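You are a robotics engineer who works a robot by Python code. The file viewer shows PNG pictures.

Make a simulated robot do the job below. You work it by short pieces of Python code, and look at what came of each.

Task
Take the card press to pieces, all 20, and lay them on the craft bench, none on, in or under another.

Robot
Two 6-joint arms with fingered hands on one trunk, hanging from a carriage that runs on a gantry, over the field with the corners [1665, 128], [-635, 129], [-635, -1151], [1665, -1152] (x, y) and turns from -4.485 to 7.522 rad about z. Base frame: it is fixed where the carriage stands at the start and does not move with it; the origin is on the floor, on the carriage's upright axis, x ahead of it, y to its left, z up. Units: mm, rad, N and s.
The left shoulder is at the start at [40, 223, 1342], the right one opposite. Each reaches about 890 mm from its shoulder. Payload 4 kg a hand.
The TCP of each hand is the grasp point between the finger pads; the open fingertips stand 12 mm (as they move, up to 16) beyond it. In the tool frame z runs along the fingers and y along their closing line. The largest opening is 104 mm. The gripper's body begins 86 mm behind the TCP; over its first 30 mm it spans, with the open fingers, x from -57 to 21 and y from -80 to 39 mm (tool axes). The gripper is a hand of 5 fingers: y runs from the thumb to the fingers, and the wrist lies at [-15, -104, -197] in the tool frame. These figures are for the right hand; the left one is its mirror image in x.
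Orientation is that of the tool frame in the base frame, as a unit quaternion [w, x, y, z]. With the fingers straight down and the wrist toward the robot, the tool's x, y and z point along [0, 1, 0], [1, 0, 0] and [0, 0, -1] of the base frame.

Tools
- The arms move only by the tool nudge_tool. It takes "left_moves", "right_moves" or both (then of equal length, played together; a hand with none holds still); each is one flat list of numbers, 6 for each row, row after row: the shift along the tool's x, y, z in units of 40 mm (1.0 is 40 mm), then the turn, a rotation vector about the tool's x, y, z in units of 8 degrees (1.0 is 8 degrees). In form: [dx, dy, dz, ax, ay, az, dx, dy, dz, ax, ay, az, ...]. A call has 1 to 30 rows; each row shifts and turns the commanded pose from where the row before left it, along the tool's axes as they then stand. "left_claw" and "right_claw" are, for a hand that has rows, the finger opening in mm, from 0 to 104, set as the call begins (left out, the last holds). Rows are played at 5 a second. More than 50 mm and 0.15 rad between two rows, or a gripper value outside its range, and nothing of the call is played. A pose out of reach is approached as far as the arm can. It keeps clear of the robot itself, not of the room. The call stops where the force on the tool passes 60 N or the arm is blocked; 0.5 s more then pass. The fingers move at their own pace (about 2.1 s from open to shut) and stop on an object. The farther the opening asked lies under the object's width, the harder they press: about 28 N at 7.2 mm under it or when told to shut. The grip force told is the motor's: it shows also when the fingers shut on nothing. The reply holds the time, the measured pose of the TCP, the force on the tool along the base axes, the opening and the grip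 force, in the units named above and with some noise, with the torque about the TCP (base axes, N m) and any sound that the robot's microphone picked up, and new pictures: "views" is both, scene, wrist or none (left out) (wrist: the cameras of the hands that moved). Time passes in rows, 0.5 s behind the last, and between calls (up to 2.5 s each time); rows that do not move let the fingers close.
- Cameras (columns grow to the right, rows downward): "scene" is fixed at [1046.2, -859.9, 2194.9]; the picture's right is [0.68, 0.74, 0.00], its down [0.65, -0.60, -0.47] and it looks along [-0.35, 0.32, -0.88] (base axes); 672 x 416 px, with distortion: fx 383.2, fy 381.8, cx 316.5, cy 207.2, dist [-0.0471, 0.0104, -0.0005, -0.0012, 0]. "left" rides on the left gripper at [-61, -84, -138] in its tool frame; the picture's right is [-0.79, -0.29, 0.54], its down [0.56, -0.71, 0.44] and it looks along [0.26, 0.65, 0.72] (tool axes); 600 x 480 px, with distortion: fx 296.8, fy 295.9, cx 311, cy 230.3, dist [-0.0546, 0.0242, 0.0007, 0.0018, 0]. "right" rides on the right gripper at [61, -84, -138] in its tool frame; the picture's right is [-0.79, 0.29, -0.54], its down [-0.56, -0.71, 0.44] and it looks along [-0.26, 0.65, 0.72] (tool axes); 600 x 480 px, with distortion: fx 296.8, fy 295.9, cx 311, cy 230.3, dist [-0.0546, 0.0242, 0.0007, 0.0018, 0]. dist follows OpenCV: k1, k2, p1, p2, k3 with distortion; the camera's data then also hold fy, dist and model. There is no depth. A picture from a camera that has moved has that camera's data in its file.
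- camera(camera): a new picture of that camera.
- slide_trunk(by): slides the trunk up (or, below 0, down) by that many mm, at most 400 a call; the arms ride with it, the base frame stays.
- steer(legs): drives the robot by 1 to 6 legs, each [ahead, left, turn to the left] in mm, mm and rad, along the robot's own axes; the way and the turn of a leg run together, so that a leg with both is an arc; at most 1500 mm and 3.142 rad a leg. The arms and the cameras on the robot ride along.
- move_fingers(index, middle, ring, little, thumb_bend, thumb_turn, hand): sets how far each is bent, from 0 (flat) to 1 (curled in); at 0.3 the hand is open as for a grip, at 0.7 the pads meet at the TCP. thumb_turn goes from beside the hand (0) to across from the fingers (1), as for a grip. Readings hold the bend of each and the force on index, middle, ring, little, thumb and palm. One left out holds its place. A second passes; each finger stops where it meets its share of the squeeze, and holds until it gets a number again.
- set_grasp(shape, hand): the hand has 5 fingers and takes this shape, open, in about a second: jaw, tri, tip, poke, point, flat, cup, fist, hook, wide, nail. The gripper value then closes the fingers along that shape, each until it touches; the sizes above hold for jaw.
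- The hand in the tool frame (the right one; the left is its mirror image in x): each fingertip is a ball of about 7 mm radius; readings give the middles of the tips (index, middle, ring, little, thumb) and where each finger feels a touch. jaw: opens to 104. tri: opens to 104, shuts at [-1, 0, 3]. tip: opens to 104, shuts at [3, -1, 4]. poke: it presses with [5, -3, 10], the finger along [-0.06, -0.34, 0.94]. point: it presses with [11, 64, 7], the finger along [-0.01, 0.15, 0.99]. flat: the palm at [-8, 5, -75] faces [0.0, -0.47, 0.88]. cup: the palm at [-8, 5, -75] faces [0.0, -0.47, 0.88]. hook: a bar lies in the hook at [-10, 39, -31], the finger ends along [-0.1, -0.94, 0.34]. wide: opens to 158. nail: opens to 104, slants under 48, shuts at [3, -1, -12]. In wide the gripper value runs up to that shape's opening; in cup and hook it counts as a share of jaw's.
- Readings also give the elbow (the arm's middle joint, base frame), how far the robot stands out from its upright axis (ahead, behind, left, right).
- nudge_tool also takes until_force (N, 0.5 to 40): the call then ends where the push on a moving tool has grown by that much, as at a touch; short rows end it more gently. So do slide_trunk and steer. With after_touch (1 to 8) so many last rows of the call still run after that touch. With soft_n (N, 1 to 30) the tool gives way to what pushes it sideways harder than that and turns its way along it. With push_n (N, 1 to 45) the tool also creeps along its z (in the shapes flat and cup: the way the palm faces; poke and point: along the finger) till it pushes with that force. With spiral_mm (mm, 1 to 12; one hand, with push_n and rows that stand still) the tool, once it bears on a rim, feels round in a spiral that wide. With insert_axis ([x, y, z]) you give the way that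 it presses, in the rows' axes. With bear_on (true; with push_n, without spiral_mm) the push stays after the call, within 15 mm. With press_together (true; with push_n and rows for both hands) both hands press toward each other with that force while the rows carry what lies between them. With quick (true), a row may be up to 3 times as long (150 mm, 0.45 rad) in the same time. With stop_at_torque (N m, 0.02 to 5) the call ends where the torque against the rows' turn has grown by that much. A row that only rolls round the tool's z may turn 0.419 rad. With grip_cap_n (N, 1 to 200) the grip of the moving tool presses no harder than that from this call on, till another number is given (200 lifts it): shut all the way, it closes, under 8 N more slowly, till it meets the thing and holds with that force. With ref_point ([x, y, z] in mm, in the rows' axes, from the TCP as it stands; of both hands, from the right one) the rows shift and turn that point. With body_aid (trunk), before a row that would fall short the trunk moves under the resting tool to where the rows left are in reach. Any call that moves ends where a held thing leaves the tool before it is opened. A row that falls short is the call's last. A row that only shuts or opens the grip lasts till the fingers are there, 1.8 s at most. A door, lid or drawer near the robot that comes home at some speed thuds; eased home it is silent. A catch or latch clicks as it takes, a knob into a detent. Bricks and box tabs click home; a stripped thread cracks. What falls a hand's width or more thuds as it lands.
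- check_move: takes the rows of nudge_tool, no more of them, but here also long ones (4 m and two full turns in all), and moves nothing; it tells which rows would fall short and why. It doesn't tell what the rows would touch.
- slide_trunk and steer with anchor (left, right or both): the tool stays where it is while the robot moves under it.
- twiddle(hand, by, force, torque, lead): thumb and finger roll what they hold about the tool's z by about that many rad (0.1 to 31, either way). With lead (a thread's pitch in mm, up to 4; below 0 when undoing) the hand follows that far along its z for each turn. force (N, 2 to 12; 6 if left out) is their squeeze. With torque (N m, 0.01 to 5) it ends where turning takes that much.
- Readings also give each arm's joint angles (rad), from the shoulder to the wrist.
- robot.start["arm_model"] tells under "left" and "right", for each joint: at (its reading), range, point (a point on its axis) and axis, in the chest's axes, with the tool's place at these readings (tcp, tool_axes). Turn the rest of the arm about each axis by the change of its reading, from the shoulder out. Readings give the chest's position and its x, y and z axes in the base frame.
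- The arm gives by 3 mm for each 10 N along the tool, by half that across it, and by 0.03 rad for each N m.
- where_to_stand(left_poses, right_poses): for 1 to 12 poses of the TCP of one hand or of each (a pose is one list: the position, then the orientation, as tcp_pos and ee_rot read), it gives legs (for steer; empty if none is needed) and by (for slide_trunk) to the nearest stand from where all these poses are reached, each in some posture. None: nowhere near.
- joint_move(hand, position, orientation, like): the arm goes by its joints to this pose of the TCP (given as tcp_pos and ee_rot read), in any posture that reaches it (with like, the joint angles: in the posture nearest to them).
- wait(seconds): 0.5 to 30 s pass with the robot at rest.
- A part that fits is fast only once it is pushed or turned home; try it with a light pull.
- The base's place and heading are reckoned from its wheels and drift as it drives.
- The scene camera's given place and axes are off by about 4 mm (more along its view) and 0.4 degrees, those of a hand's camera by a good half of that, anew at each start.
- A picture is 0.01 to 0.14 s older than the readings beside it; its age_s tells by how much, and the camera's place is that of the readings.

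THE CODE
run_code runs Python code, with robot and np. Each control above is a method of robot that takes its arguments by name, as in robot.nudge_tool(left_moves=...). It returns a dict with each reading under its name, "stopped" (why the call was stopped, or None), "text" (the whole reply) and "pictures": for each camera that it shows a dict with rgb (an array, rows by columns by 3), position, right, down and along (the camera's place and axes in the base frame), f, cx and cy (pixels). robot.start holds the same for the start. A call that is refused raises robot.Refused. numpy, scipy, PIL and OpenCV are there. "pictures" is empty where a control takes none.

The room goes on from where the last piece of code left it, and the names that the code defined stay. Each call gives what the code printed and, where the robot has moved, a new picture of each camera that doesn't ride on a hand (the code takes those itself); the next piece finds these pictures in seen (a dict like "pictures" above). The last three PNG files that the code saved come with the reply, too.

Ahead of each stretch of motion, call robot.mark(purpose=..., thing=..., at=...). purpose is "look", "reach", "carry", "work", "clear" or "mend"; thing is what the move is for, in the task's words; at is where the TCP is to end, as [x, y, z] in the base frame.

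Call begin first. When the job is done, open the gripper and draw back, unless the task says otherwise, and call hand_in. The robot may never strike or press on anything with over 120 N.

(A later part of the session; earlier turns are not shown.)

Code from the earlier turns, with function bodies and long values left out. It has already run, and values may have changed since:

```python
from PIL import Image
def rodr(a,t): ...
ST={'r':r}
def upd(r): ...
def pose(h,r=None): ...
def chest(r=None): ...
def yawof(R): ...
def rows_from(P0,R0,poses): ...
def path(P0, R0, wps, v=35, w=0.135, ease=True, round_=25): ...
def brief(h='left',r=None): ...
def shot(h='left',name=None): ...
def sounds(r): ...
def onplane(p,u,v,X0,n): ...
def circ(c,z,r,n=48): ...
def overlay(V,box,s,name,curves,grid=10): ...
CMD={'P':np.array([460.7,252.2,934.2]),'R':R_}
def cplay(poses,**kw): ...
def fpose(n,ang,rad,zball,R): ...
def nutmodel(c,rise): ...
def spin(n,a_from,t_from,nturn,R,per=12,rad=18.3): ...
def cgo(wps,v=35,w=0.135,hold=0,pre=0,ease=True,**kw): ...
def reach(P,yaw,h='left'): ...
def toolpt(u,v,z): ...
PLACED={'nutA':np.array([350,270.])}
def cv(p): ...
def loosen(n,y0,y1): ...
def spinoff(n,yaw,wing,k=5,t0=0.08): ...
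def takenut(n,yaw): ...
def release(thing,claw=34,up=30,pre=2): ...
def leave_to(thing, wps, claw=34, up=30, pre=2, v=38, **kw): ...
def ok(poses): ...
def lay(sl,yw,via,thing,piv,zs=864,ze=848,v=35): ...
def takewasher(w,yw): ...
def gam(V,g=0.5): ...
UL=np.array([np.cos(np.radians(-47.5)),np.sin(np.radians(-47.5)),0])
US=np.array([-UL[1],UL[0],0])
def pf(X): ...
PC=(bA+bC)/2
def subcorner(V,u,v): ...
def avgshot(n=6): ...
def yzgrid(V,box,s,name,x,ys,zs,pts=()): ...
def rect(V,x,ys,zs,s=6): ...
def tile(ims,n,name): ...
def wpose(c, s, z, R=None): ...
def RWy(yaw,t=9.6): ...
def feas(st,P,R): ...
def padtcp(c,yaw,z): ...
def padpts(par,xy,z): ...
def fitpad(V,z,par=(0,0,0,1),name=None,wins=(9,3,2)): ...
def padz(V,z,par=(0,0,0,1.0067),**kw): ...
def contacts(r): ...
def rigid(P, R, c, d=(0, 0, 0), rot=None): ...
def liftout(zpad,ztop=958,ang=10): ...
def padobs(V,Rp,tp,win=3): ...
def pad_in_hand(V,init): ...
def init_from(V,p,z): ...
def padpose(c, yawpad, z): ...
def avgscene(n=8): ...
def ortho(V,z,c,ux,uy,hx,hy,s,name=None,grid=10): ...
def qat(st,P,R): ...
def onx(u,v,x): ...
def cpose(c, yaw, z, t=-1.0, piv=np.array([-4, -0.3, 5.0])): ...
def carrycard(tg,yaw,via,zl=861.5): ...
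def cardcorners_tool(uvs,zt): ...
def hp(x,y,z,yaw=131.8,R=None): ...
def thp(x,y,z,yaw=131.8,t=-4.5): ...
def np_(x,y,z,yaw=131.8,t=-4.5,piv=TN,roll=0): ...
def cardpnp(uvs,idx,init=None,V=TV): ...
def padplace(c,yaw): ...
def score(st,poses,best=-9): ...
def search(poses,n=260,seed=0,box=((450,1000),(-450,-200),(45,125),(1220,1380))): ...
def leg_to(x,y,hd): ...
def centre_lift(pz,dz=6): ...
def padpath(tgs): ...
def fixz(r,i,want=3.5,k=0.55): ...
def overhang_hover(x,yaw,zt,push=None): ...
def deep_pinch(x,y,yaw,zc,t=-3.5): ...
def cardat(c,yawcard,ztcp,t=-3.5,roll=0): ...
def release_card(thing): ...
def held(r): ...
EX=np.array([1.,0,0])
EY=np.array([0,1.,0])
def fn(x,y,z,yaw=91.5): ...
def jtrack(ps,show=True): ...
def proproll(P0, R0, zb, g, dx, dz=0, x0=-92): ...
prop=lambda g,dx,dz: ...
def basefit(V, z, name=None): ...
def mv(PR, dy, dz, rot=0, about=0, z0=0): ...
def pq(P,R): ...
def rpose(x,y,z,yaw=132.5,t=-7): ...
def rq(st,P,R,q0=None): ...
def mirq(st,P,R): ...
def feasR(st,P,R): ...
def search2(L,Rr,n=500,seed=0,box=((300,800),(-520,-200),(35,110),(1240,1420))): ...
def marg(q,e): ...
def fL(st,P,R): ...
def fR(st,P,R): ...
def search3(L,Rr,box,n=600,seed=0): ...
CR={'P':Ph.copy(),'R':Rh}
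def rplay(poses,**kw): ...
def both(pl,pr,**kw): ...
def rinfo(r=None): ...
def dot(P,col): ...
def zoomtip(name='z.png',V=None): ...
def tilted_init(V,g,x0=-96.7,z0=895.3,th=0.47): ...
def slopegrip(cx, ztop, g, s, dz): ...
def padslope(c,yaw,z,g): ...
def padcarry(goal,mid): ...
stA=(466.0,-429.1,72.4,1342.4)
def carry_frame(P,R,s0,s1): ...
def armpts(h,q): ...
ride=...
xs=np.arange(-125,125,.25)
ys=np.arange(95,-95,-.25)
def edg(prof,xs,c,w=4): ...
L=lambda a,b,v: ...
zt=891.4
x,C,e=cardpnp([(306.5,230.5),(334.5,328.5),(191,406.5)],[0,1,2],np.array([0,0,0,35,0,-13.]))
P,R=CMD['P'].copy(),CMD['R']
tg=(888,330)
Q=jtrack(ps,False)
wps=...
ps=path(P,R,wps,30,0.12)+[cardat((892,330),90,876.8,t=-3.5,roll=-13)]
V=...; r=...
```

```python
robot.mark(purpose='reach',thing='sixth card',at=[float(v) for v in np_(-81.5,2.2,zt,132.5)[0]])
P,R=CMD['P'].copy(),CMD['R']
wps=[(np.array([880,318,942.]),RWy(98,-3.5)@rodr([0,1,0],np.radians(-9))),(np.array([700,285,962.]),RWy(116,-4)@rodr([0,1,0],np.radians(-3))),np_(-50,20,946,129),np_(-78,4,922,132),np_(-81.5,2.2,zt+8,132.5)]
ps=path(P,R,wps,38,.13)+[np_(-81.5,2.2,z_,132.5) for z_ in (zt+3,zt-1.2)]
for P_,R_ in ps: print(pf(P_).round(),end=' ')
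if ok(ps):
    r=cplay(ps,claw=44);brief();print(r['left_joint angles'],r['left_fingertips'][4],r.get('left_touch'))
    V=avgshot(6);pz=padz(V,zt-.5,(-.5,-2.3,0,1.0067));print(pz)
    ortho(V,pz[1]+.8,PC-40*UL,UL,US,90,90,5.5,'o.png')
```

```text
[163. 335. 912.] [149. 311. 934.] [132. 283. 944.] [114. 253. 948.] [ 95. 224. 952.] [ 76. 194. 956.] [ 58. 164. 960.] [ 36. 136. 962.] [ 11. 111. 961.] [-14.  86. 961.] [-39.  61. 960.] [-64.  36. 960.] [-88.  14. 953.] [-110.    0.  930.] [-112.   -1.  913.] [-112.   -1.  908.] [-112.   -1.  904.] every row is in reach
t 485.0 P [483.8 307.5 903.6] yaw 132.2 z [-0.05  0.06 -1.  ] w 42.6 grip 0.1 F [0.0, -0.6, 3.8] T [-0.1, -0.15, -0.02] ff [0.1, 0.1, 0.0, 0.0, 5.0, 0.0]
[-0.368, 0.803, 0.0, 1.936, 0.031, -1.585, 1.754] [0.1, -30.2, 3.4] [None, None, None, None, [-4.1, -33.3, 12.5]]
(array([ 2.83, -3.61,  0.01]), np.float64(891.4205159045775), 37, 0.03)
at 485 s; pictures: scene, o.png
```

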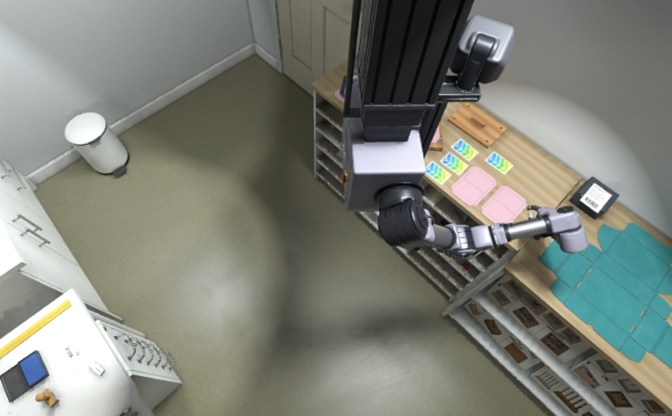

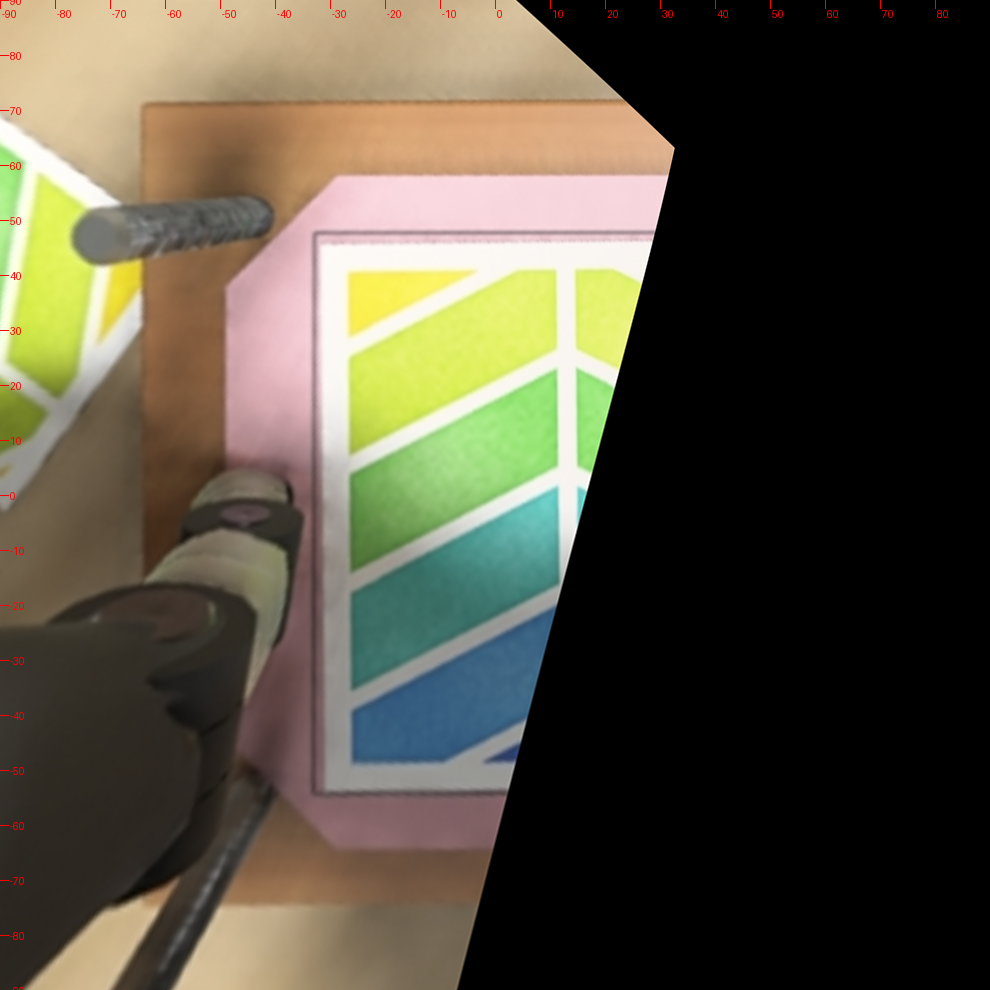

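```python
z=zt-1.2+fixz(r,4,3.3);print(z)
robot.mark(purpose='work',thing='sixth card',at=[float(v) for v in np_(-30,1.2,z,132.5)[0]])
r=cplay([np_(x_,1.2,z,132.5) for x_ in (-80,-75,-66,-55,-44,-35,-30)]);brief();print(r['left_fingertips'][4],r.get('left_touch'))
V=avgshot(6);pz=padz(V,zt-1,(1,-3,0,1.0067));print(pz)
ortho(V,pz[1]+.8,PC,UL,US,100,90,5,'o.png');
```

```text
891.1349999999999
t 486.8 P [516.7 265.4 905.8] yaw 132.4 z [-0.05  0.06 -1.  ] w 43.8 grip 0.1 F [0.0, -0.2, 1.3] T [-0.02, -0.04, 0.0] ff [0.0, 0.1, 0.0, 0.0, 1.4, 0.0]
[-0.4, -29.3, 3.1] [None, None, None, None, [-3.1, -33.4, 12.0]]
(array([ 1.28, -1.15, -0.02]), np.float64(891.8374778752666), 37, 0.02)
at 487 s; pictures: scene, o.png
```

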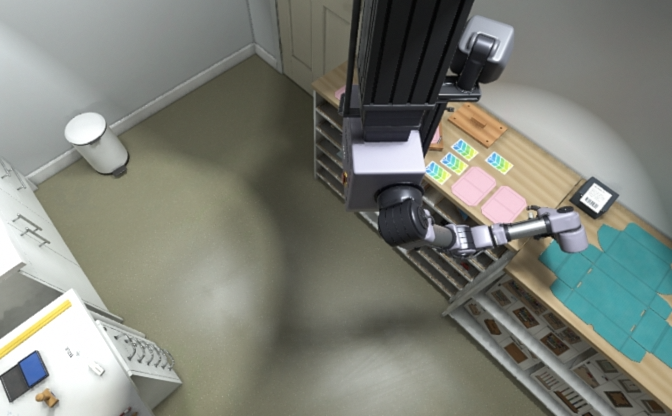

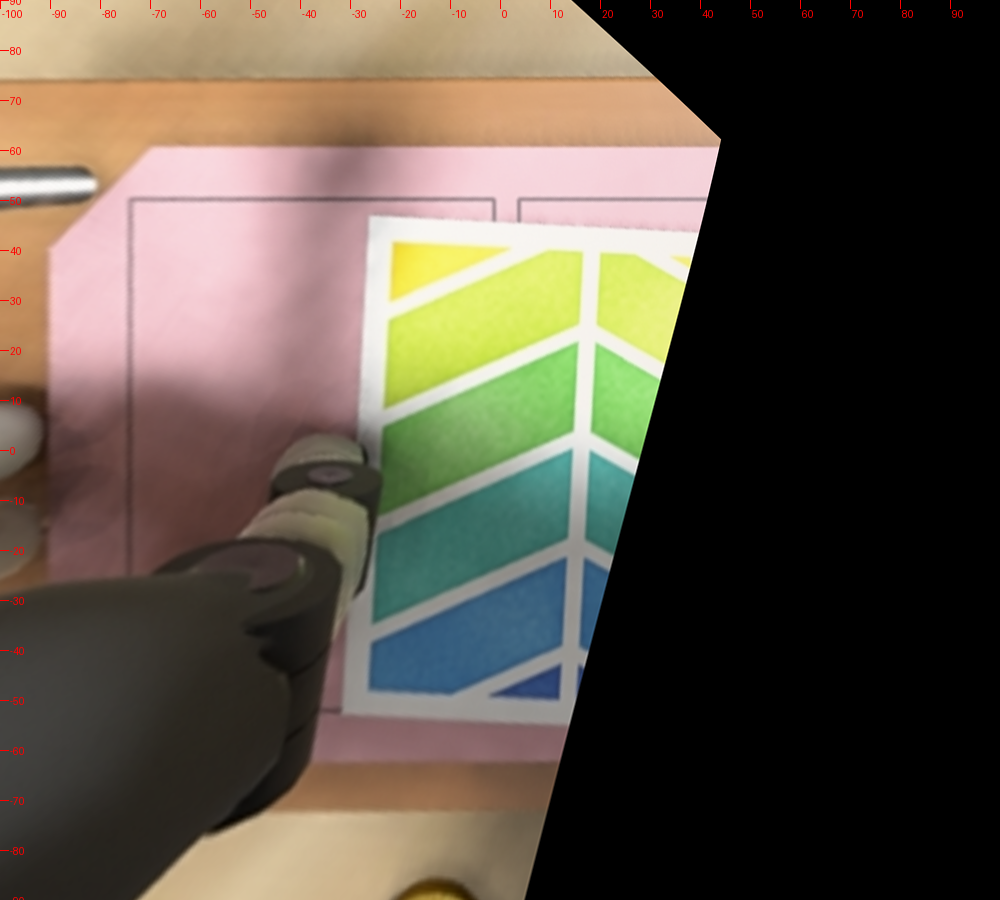

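```python
xc=5.4;z=889.9;y0=-59.5
robot.mark(purpose='work',thing='sixth card',at=[float(v) for v in np_(xc,5,z,132.5)[0]])
ps=[np_(*p,132.5) for p in [(-31.5,0,896),(-24,-15,899),(-10,-37,899),(2,-55,898),(xc,y0,895),(xc,y0,z)]]
ps+=[np_(xc,y,z,132.5) for y in (-58.5,-53,-44,-33,-22,-11,-2,3)]
r=cplay(ps);brief();print(r['left_fingertips'][4],r.get('left_touch'))
V=avgshot(6);pz=padz(V,890.5,(0,-2,0,1.0067));print(pz)
ortho(V,pz[1]+.8,PC+30*US,UL,US,100,90,5,'o.png');
```

```text
t 490.1 P [542.6 240.5 905.2] yaw 132.2 z [-0.05  0.05 -1.  ] w 43.8 grip 0.0 F [-1.3, -0.9, 3.5] T [-0.06, -0.07, -0.04] ff [0.0, 0.0, 0.0, 0.0, 2.9, 0.0]
[0.0, -30.0, 3.2] [None, None, None, None, [-3.5, -33.3, 12.6]]
(array([-0.36, -0.29,  1.68]), np.float64(890.3753685152606), 42, 0.09)
at 490 s; pictures: scene, o.png
```

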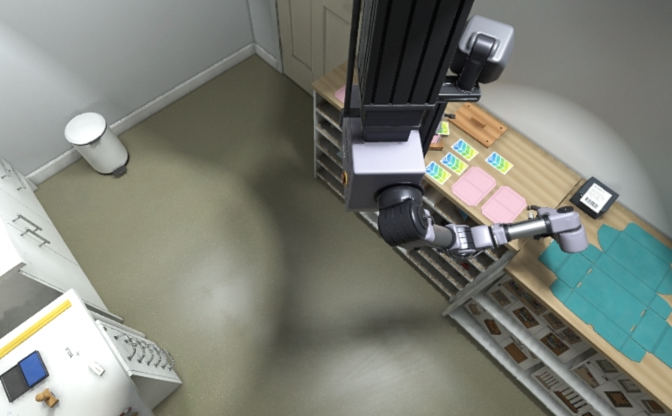

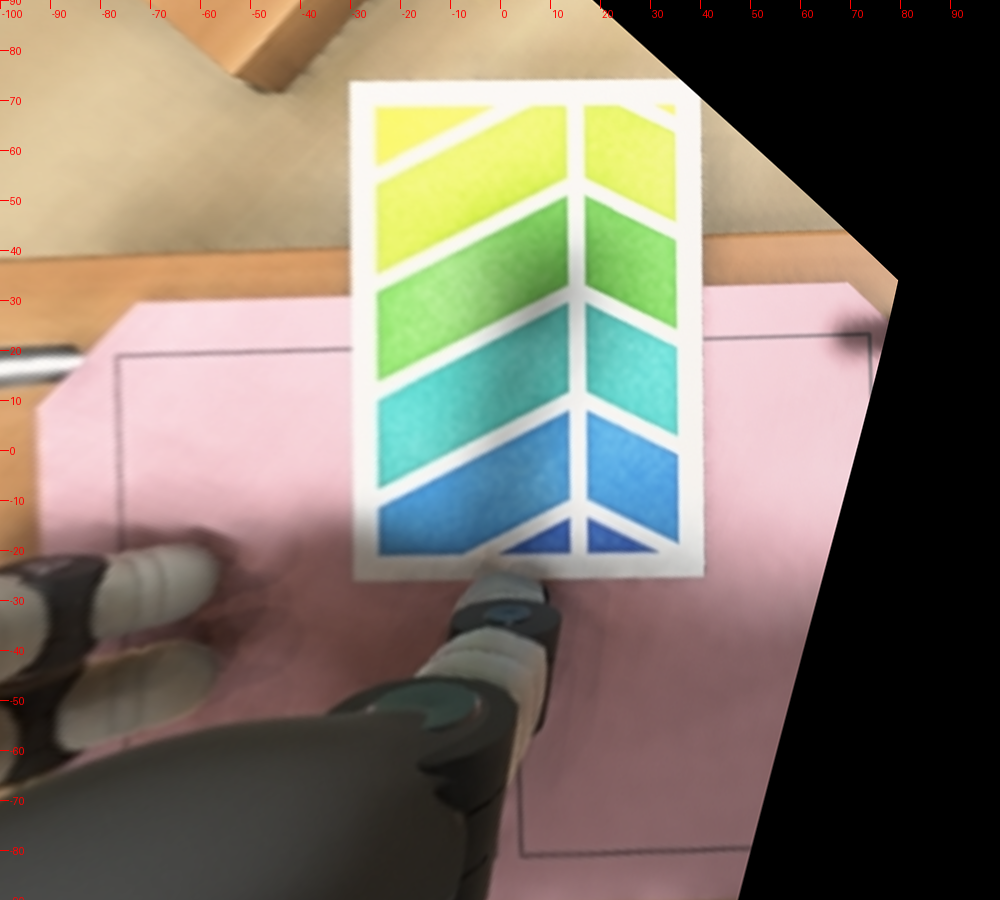

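```python
r=cplay([np_(xc,7.3,z+.2,132.5)])
robot.mark(purpose='reach',thing='sixth card',at=[float(v) for v in hp(5.2,95,880)[0]])
ps=overhang_hover(5.2,133,zt);ps[0]=(ps[0][0]-1.5*US,ps[0][1])
r=cplay(ps,claw=86);brief();print(r['left_fingertips'])
V=avgshot(6);pz=padz(V,zt,(-.5,-.3,.03,1.0067));print(pz)
ortho(V,zt+.6,PC+60*US,UL,US,80,80,6,'o.png');Image.fromarray(V['rgb']).resize((1200,960),Image.BICUBIC).save('l.png')
```

```text
t 492.1 P [632.9 282.1 910.4] yaw 132.8 z [ 0.   -0.01 -1.  ] w 86.1 grip 0.1 F [0.3, 0.2, -0.3] T [-0.01, 0.0, -0.01] ff [0.0, 0.0, 0.0, 0.0, 0.1, 0.0]
[[-10.5, 50.3, 3.8], [9.7, 50.4, 3.8], [25.7, -7.9, -55.1], [41.8, -9.6, -61.7], [0.1, -51.9, 3.2]]
(array([ 0.93, -0.12,  1.96]), np.float64(890.3979245665029), 54, 0.19)
at 492 s; pictures: scene, o.png, l.png
```

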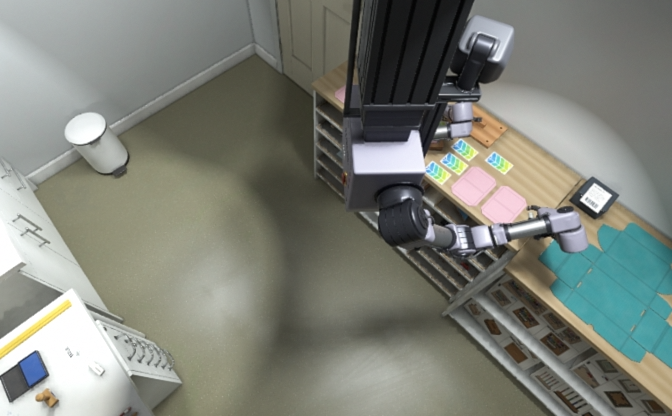

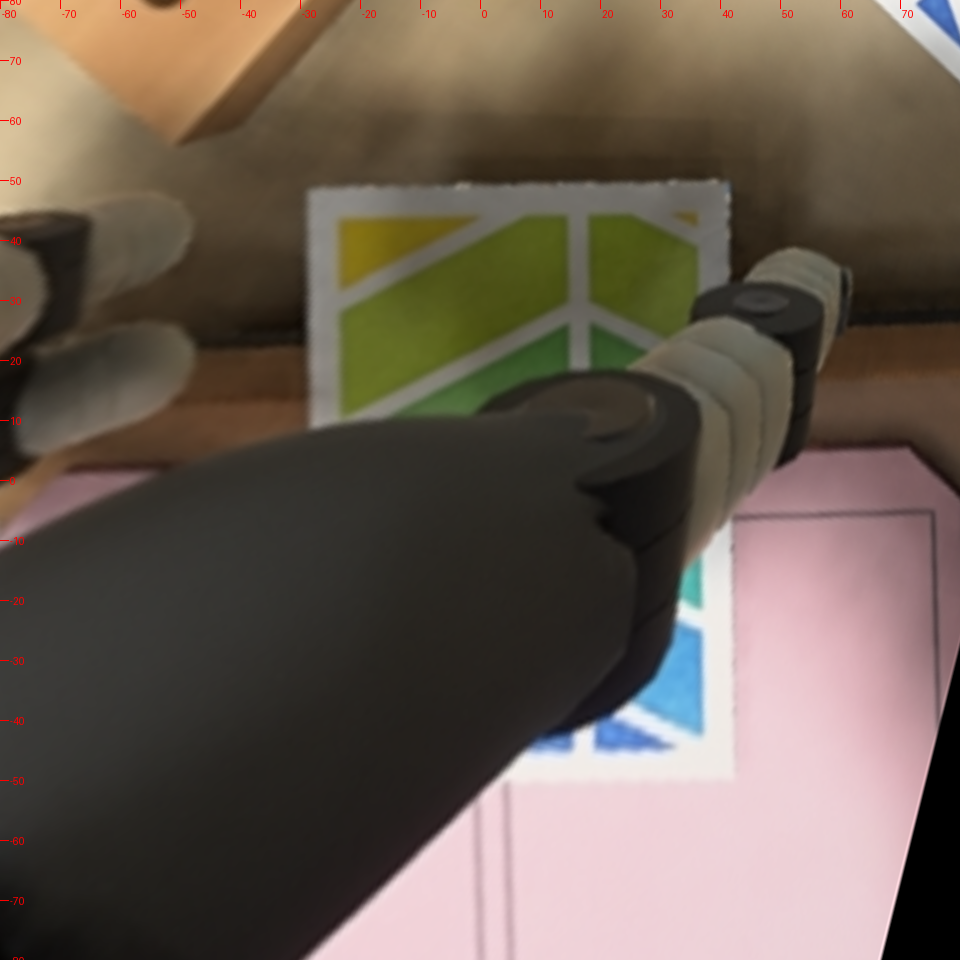

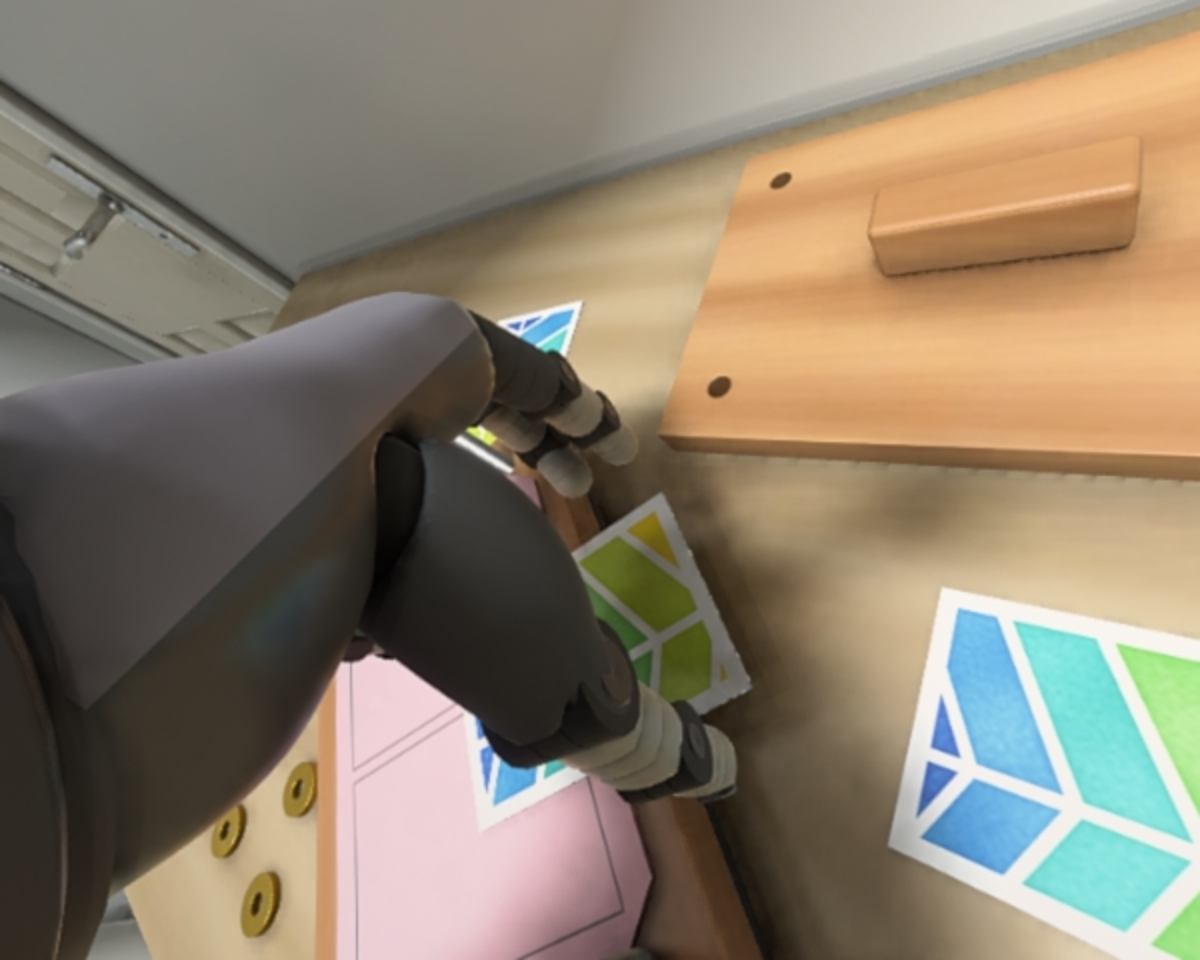

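```python
r=deep_pinch(6.4,94.6,133.4,891.7);brief();print(r['left_fingertips'],r.get('left_touch'))
if held(r):
    robot.mark(purpose='carry',thing='sixth card',at=[930.,428.,877.])
    P,R=CMD['P'].copy(),CMD['R']
    r=cplay([(P+[0,0,5]+1*US,R),(P+[0,0,15]+8*US+2*UL,R)]);print(r.get('left_touch'),r['left_finger forces'])
V=cv(shot());Image.fromarray(V['rgb']).resize((1200,960),Image.BICUBIC).save('l.png')
P,R=CMD['P'].copy(),CMD['R']
tg=(893,428)
wps=[(P+50*US+16*UL+[0,0,12],R),cardat((750,312),108,918),cardat((845,372),96,914,roll=-4),cardat((886,418),91,896,t=-3.5,roll=-9),cardat(tg,90,882,t=-3.5,roll=-12.5)]
ps=path(P,R,wps,31,0.12)+[cardat(tg,90,876.8,t=-3.5,roll=-13)]
for P_,R_ in ps: print(P_.round(),'card far end',(P_+R_@np.array([88,5,-10.])).round(),'mid tip',(P_+R_@np.array([10,32,4.4])).round())
Q=jtrack(ps,False);print(Q.min(0).round(2),Q.max(0).round(2));ok(ps)
```

```text
[0.1, 0.0, 0.0, 0.0, 0.1, 0.0] 86.1
t 495.1 P [633.1 281.9 879.9] yaw 133.2 z [-0.04  0.04 -1.  ] w 52.9 grip 4.3 F [0.4, -0.4, 0.4] T [-0.02, -0.03, -0.02] ff [3.5, 0.3, 0.0, 0.0, 3.8, 0.0]
[[-9.1, 35.3, 3.9], [9.5, 30.1, 2.8], [27.4, -6.2, -61.6], [42.5, -9.0, -66.8], [0.3, -34.6, 2.4]] [[-9.8, 36.1, -10.9], None, None, None, [0.1, -33.7, -15.6]]
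[[-10.0, 35.9, -11.2], None, None, None, [-1.1, -33.7, -15.7]] [3.1, 0.3, 0.0, 0.0, 3.4, 0.1]
[653. 290. 898.] card far end [586. 232. 908.] mid tip [624. 306. 895.]
[678. 301. 904.] card far end [611. 244. 915.] mid tip [649. 318. 902.]
[705. 309. 909.] card far end [635. 256. 919.] mid tip [677. 327. 906.]
[733. 314. 912.] card far end [657. 269. 922.] mid tip [707. 335. 910.]
[761. 319. 915.] card far end [681. 283. 926.] mid tip [738. 343. 913.]
[789. 325. 918.] card far end [705. 298. 928.] mid tip [768. 352. 915.]
[814. 339. 917.] card far end [729. 316. 925.] mid tip [795. 366. 914.]
[839. 352. 916.] card far end [753. 334. 923.] mid tip [822. 381. 913.]
[865. 366. 915.] card far end [777. 353. 920.] mid tip [849. 396. 912.]
[888. 381. 911.] card far end [800. 373. 914.] mid tip [873. 412. 908.]
[907. 401. 903.] card far end [819. 396. 903.] mid tip [894. 432. 899.]
[925. 420. 893.] card far end [837. 419. 888.] mid tip [914. 451. 889.]
[931. 427. 882.] card far end [843. 427. 873.] mid tip [920. 459. 878.]
[931. 427. 877.] card far end [843. 427. 867.] mid tip [920. 459. 872.]
[ 0.1  -0.06  0.    0.76 -0.65 -1.7   1.  ] [ 0.7   0.15  0.    1.71 -0.46 -0.84  1.36]
every row is in reach
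at 496 s; pictures: scene, l.png
```

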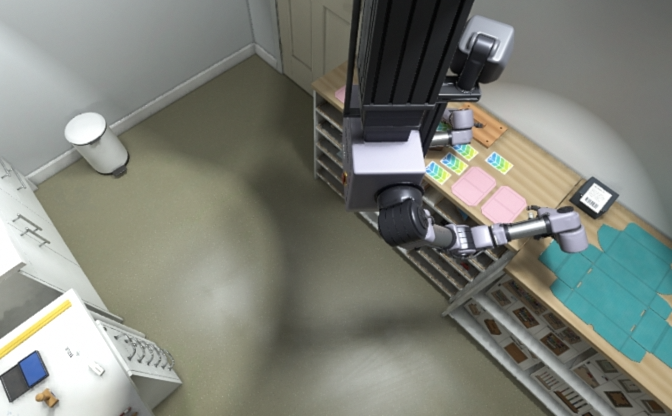

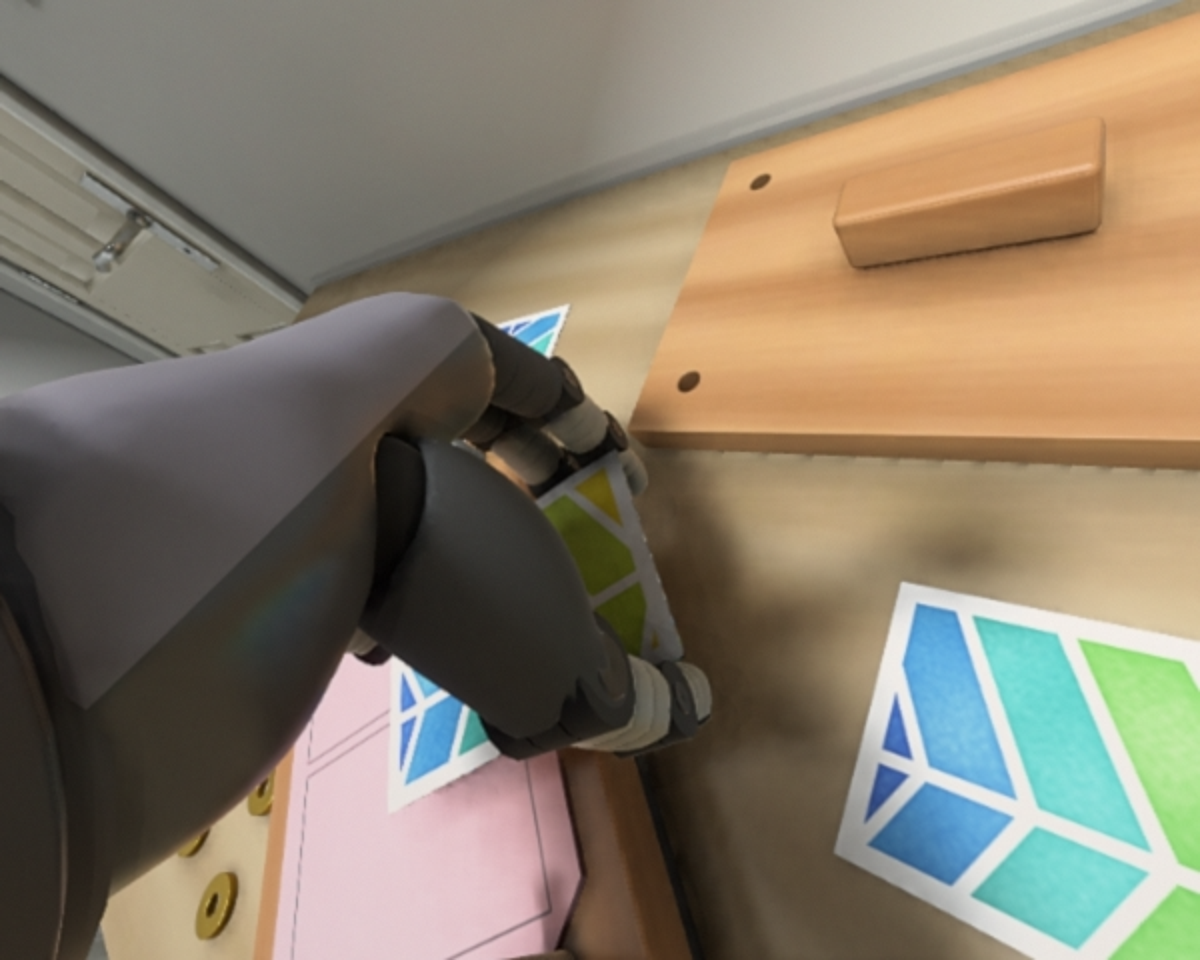

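```python
r=cplay(ps);brief();print(r.get('left_touch'),r['left_joint angles'])
if held(r):
    r=release_card('sixth card');PLACED['card6']=(893,428)
V=avgshot(4);Image.fromarray(V['rgb']).resize((1200,960),Image.BICUBIC).save('l.png')
ortho(V,861,(900,400),EX,EY,180,180,2.5,'o.png',20);
```

```text
t 499.2 P [932.2 427.7 878.5] yaw 93.3 z [ 0.23  0.07 -0.97] w 51.9 grip 1.6 F [-0.7, -1.0, -0.2] T [-0.03, 0.01, -0.01] ff [2.4, 0.1, 0.0, 0.0, 2.5, 0.0]
[[-9.5, 36.1, -11.7], None, None, None, [-0.3, -34.3, -16.0]] [0.691, -0.005, 0.0, 0.777, -0.45, -0.852, 1.042]
84.3 [0.0, 0.0, 0.0, 0.0, 0.0, 0.1]
at 501 s; pictures: scene, l.png, o.png
```

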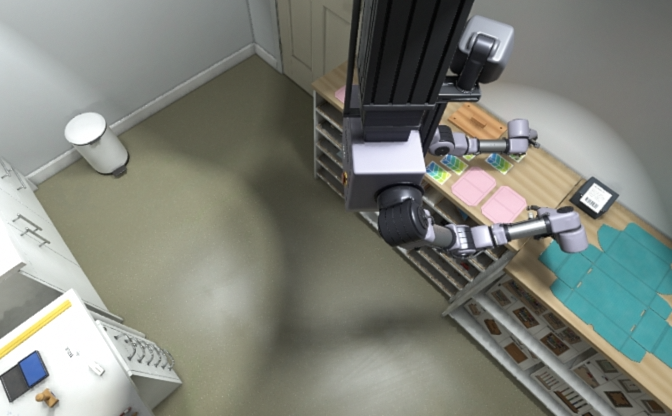

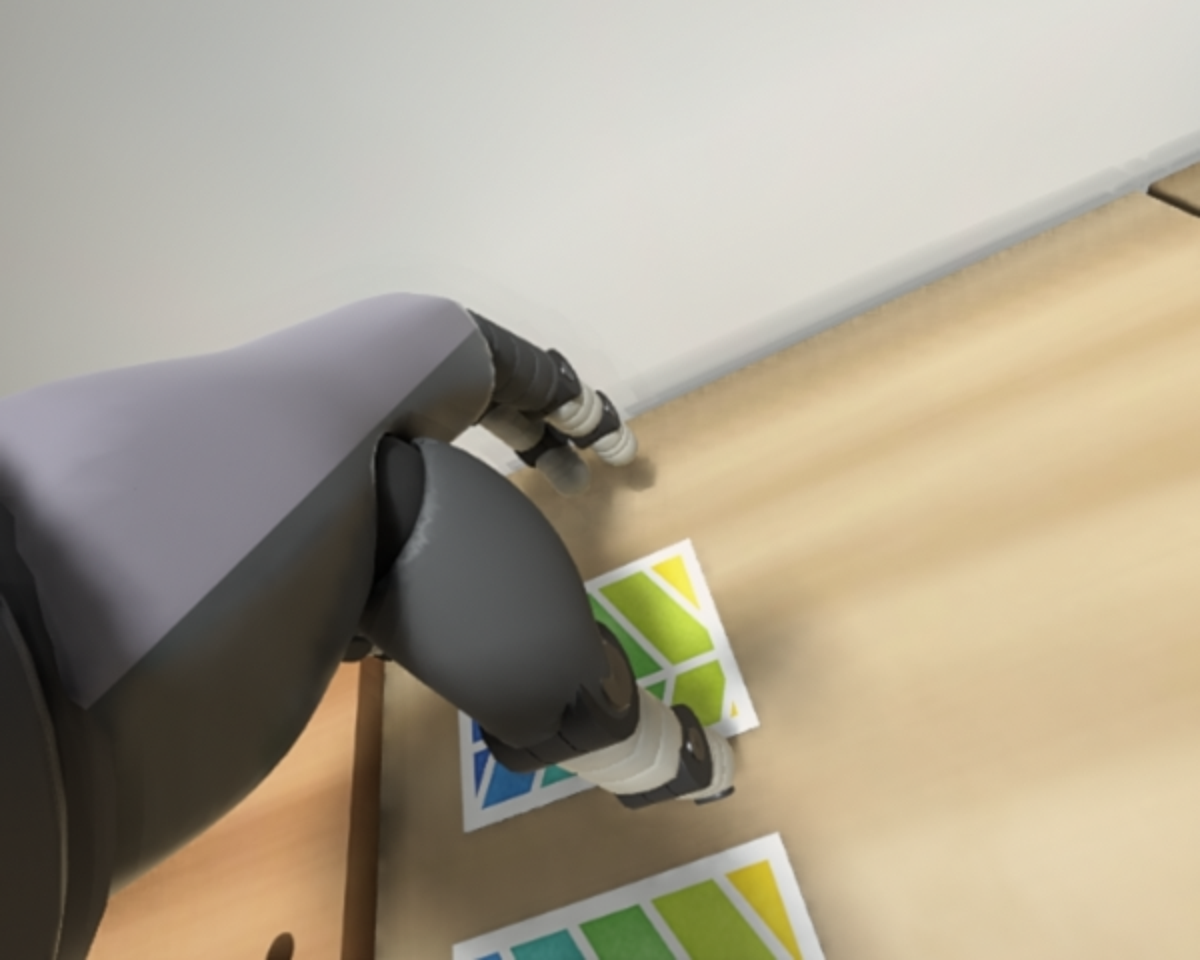

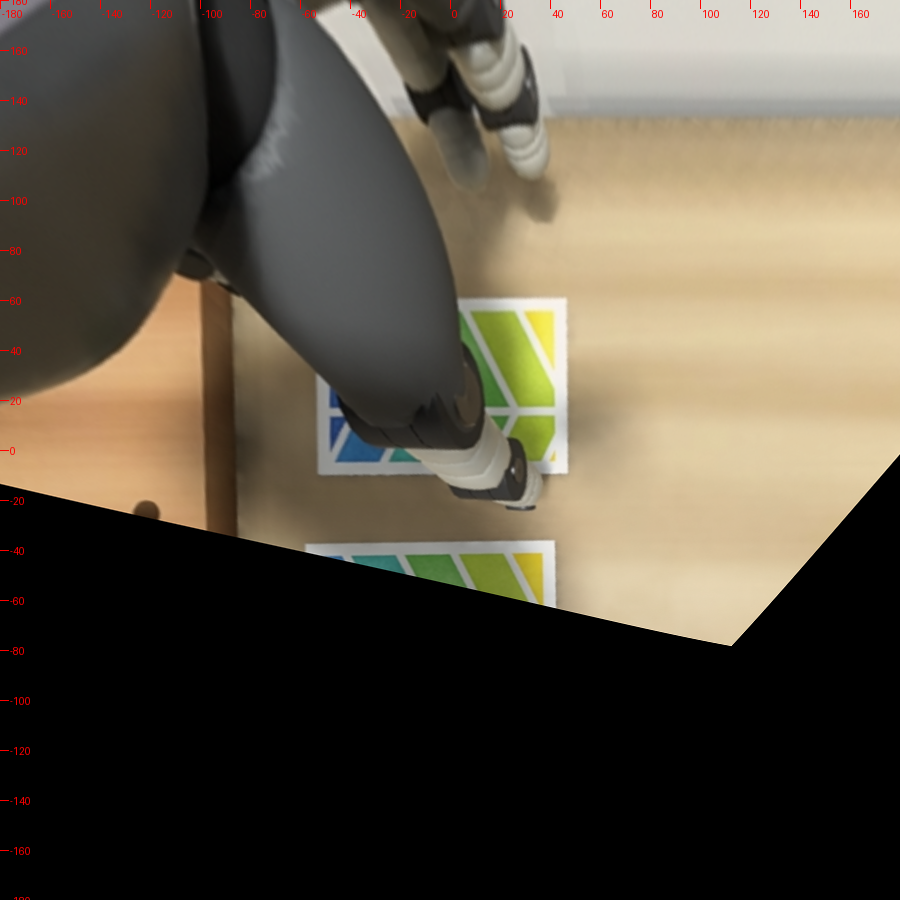

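```python
c0,C0=chest();stN=(c0[0],c0[1],np.degrees(np.arctan2(C0[1,0],C0[0,0])),1342.4)
hov=wpose(PC,76,975,RWy(45,8.66))
pre=carry_frame(*hov,stA,stN);print(pre[0],yawof(pre[1]))
P0,R0=CMD['P'].copy(),CMD['R']
ps=path(P0,R0,[(np.array([935,395,945.]),RWy(80,0)@rodr([0,1,0],np.radians(-9))),pre],36,.145);print(len(ps))
Q=jtrack(ps,False);print(Q.min(0).round(2),Q.max(0).round(2))
CB=C0;cB=c0;RP=armpts('right',np.array(ST['r']['right_joint angles']))
print([np.linalg.norm(armpts('left',q)[:,None]-RP[None],axis=2).min().round() for q in Q])
if ok(ps):
    robot.mark(purpose='reach',thing='fourth pad',at=[float(v) for v in wpose(PC,76,925,RWy(45,8.66))[0]])
    r=cplay(ps);brief()
    r=upd(robot.set_grasp(shape='wide',hand='left'))
    r=upd(robot.move_fingers(ring=.92,little=.92,thumb_bend=.23,thumb_turn=.98,hand='left'));print(r['left_fingertips'],r['left_bend'])
    c0,C0=chest();r=upd(robot.steer(legs=[leg_to(466.9,-426.1,72.4)]));c1,C1=chest()
    print(r['time_s'],r['robot x, y, heading'],c1)
    ride(c0,C0,c1,C1);print(CMD['P'],pose('left')[0],CR['P'],pose('right')[0])
    V=avgshot(6);Image.fromarray(V['rgb']).resize((1200,960),Image.BICUBIC).save('l.png')
    ortho(V,888.3,PC,UL,US,125,95,4.5,'o.png');pz=padz(V,891.4,(0,0,.033,1.0067));print(pz)
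```

```text
[1032.63  236.49  971.79] 21.313818911197423
11
[ 0.64 -0.26  0.    0.94 -0.37 -1.49 -0.36] [ 0.69 -0.01  0.    1.28 -0.04 -0.99  0.89]
[np.float64(256.0), np.float64(248.0), np.float64(235.0), np.float64(217.0), np.float64(201.0), np.float64(187.0), np.float64(174.0), np.float64(163.0), np.float64(154.0), np.float64(146.0), np.float64(143.0)]
every row is in reach
t 503.5 P [1033.6  236.4  974.5] yaw 21.1 z [-0.14 -0.06 -0.99] w 84.3 grip 0.1 F [0.2, 0.3, 0.4] T [0.02, 0.0, 0.0] ff [0.0, 0.0, 0.1, 0.0, 0.1, 0.0]
[[-13.5, 84.9, -16.6], [9.4, 85.8, -16.1], [30.0, 35.3, -4.4], [50.6, 31.4, -11.2], [-2.6, -65.5, -0.7]] [0.11, 0.14, 0.5, 0.52, 0.23, 0.95]
508.2 [465.2, -426.7, 1.266] [ 465.9 -426.1 1341.8]
[546.71 217.19 971.79] [547.2 215.1 974.9] [713.19 112.68 991.3 ] [715.2 109.9 991.5]
(array([-2.59,  1.98,  1.41]), np.float64(889.2072388645562), 98, 0.2)
at 508 s; pictures: scene, l.png, o.png
```

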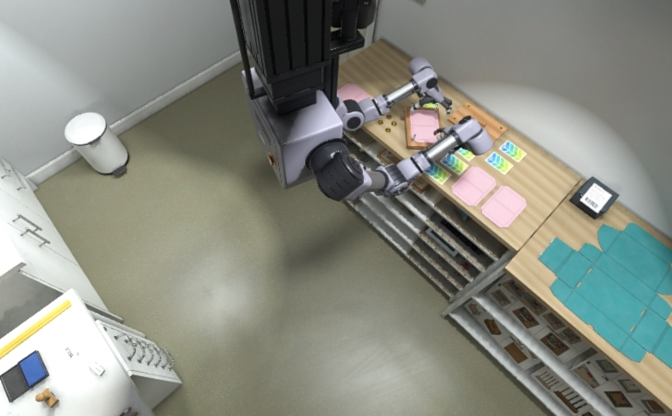

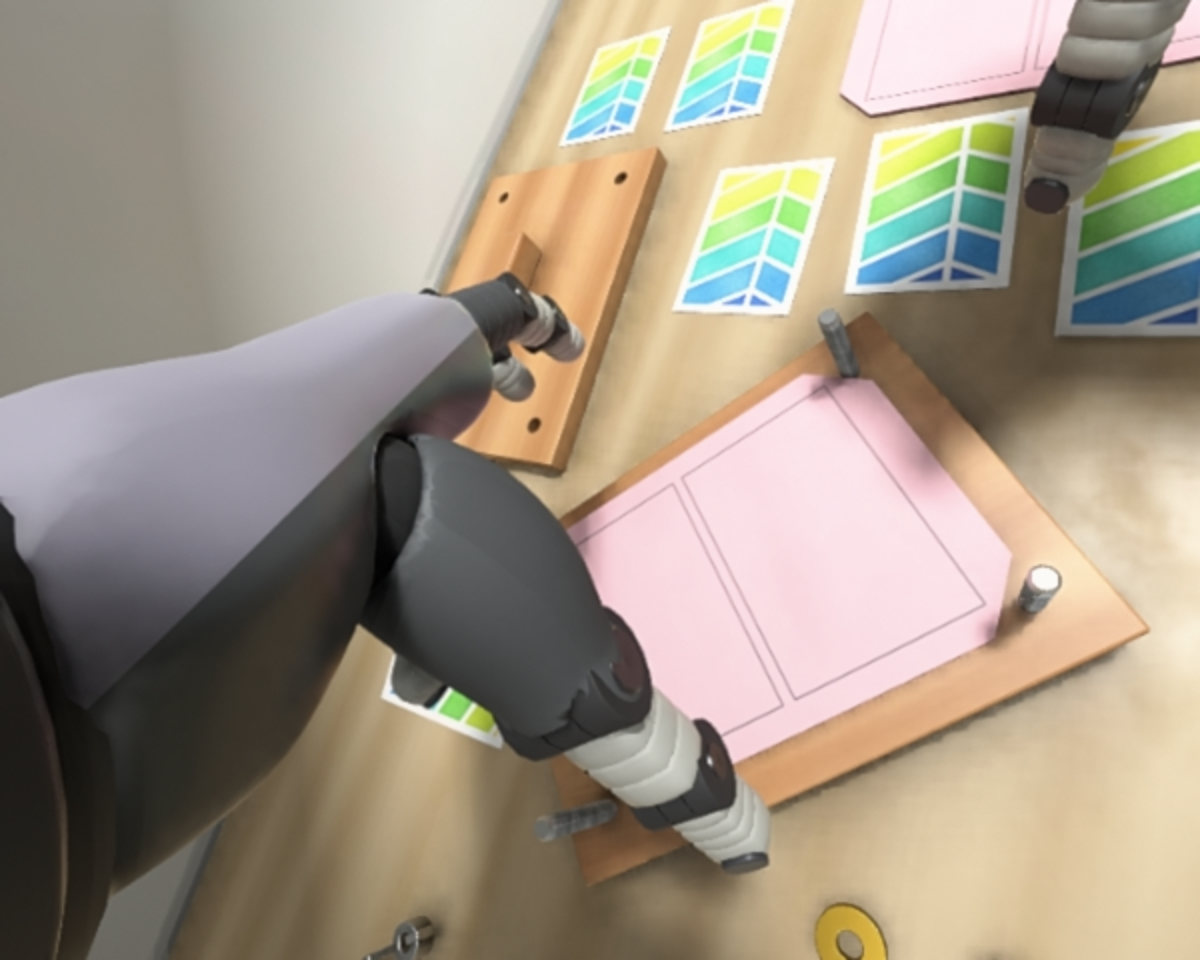

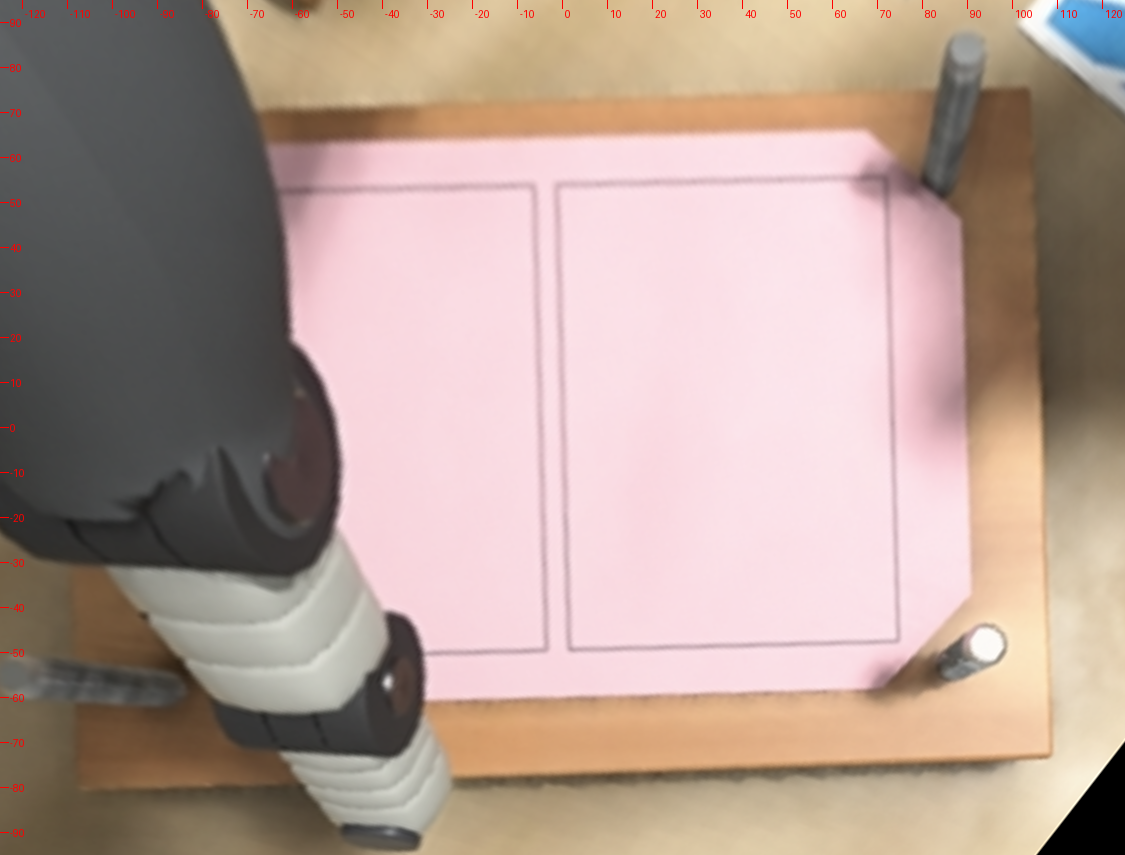

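```python
print(ST['r']['left_bend'],ST['r']['left_fingertips'],ST['r']['right_fingertips'])
CMD['P']=CMD['P']+[0,0,2.2];CR['P']=CR['P']+[0,0,0.3]
V=avgshot(8)
def basepose(V,z=888.3):
    f=ortho(V,z,PC,UL,US,125,95,4).astype(float)[...,1]
    b1=edg(f[:,L(10,30,xs)].mean(1),ys,-76.5);b2=edg(f[:,L(80,100,xs)].mean(1),ys,-74.5)
    t1=edg(f[:,L(-25,-5,xs)].mean(1),ys,73.5);t2=edg(f[:,L(50,70,xs)].mean(1),ys,76)
    r1=edg(f[L(-60,-40,ys)].mean(0),xs,108);r2=edg(f[L(-20,0,ys)].mean(0),xs,107)
    l1=edg(f[L(-76,-66,ys)].mean(0),xs,-108)
    a=np.mean([(b2-b1)/70,(t2-t1)/75]);print(b1,b2,t1,t2,r1,r2,l1,np.degrees([(b2-b1)/70,(t2-t1)/75,(r1-r2)/40]).round(2))
    cy=((b1-a*20)+(t1+a*15))/2;cx=((r1+a*-50)+(l1+a*-71))/2
    return cx,cy,np.degrees(a)
bp=basepose(V);print(bp,padz(V,891.4,(-2.5,2,.025,1.0067)))
ortho(V,888.3,PC,UL,US,125,95,4.5,'o.png');
```

```text
[0.11, 0.14, 0.92, 0.88, 0.23, 0.95] [[-13.5, 84.9, -16.6], [9.4, 85.8, -16.1], [25.2, -16.1, -47.5], [39.6, -19.7, -44.7], [-2.6, -65.5, -0.7]] [[11.2, 63.3, 0.3], [-9.9, -6.7, -56.6], [-26.0, -10.1, -62.0], [-42.3, -11.5, -67.0], [16.7, 30.9, -27.4]]
-76.19 -73.47 74.03 76.51 107.71 106.82 -110.29 [2.23 1.89 1.27]
(np.float64(-3.4656952380952504), np.float64(-1.1699047619047604), np.float64(2.0604653661085615)) (array([-2.58,  1.99,  1.44]), np.float64(891.3316608197549), 98, 0.19)
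at 508 s; pictures: o.png
```

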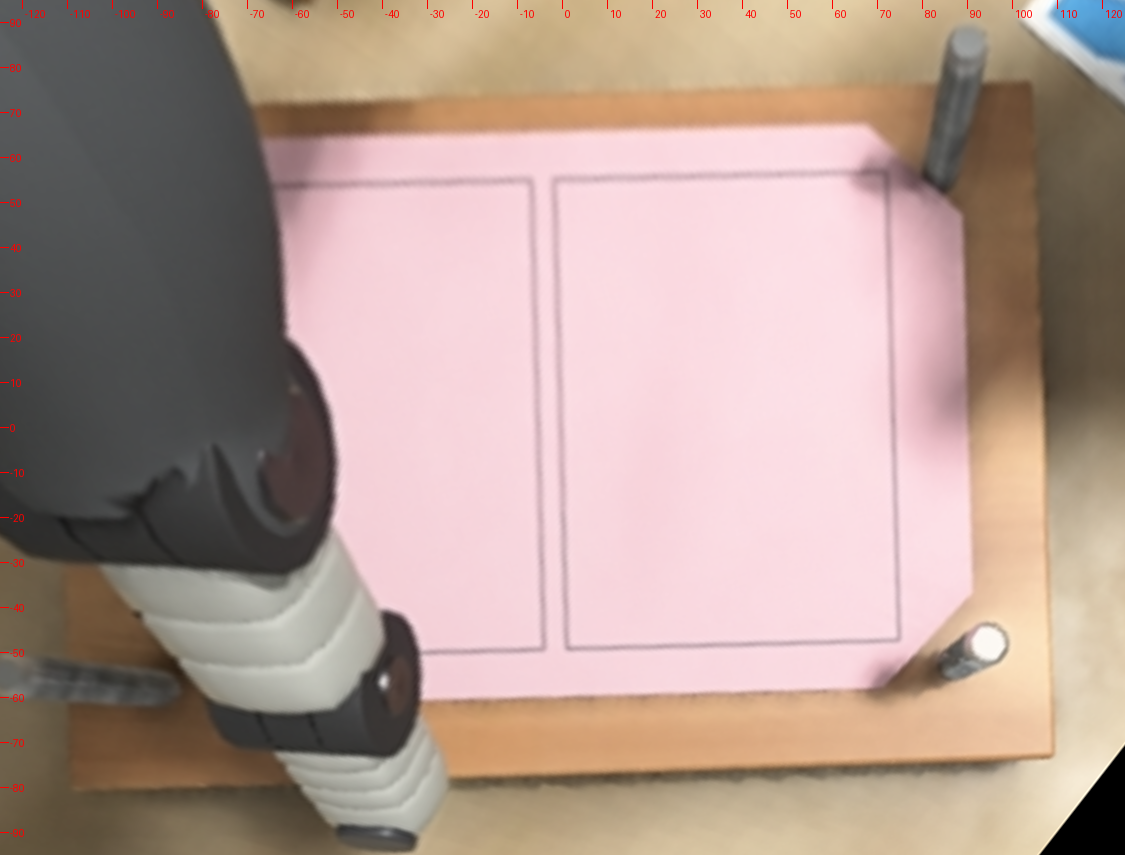

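```python
PC0,UL0,US0=PC.copy(),UL.copy(),US.copy()
PC=PC0-3.3*UL0-1.2*US0;Qz=rodr([0,0,1],np.radians(1.95));UL=Qz@UL0;US=Qz@US0;YB=44.45
RT=np.array([10.9,62.7,-0.1]);RY=153.5
def slopegrip(cx,ztop,g,s,dz,dyaw=0):
    c=PC+cx*UL+[0,0,ztop];P,R=wpose(c,s,ztop+dz,RWy(YB+dyaw,8.66)@rodr([0,1,0],np.radians(2.0)))
    return rigid(P,R,c,(0,0,0),rodr(US,np.radians(-g)))
G=(-6.3,909.5,11.7)
pl=path(CMD['P'],CMD['R'],[slopegrip(*G,77,14,1)],14,.06)
pr=path(CR['P'],CR['R'],[rpose(106,1,930,RY,-7),rpose(102,0,902,RY,-7)],30)+[rpose(102,0,z_,RY,-7) for z_ in (897,894,892.8)]
print(len(pl),len(pr));jtrack(pl[-1:])
t=robot.check_move(left_moves=rows_from(CMD['P'],CMD['R'],pl+[pl[-1]]*(len(pr)-len(pl))),right_moves=rows_from(CR['P'],CR['R'],pr))['text'].split('\n')[0];print(t)
if t.startswith('every row'):
    robot.mark(purpose='reach',thing='fourth pad',at=[float(v) for v in pr[-1][0]])
    r=both(pl,pr);rinfo();print(r['left_finger forces'],r['left_bend'],r['left_fingertips'])
    V=zoomtip();print(padz(V,891.4,(.8,3.2,-.01,1.0067)),basefit(V,888.3))
    ortho(V,891.4,PC,UL,US,125,95,4,'o.png')
```

```text
5 8
[541. 222. 920.] [ 0.71 -0.16  0.    1.08  0.21 -1.4  -0.35] 0.0
every row is in reach
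t 510.7 tip cmd [101.5  -0.5 892.5] meas [105.5  -1.2 893.7] tool [11.2 63.3  0.3] f 1.3 touch [-0.7 -0.6 -4.6] F [-0.4 -0.1  1.5] bend 0.29
[0.0, 0.0, 0.1, 0.1, 0.1, 0.0] [0.11, 0.14, 0.92, 0.92, 0.23, 0.95] [[-13.5, 84.9, -16.6], [9.4, 85.8, -16.1], [25.2, -16.1, -47.5], [40.2, -16.2, -52.5], [-2.6, -65.5, -0.7]]
(array([ 0.45,  2.15, -0.43]), np.float64(891.7000710207024), 97, 0.28) {'right': 108.9856990421858, 'top': 78.02525514036715, 'bot': -76.0475085963789}
at 511 s; pictures: scene, z.png, o.png
```

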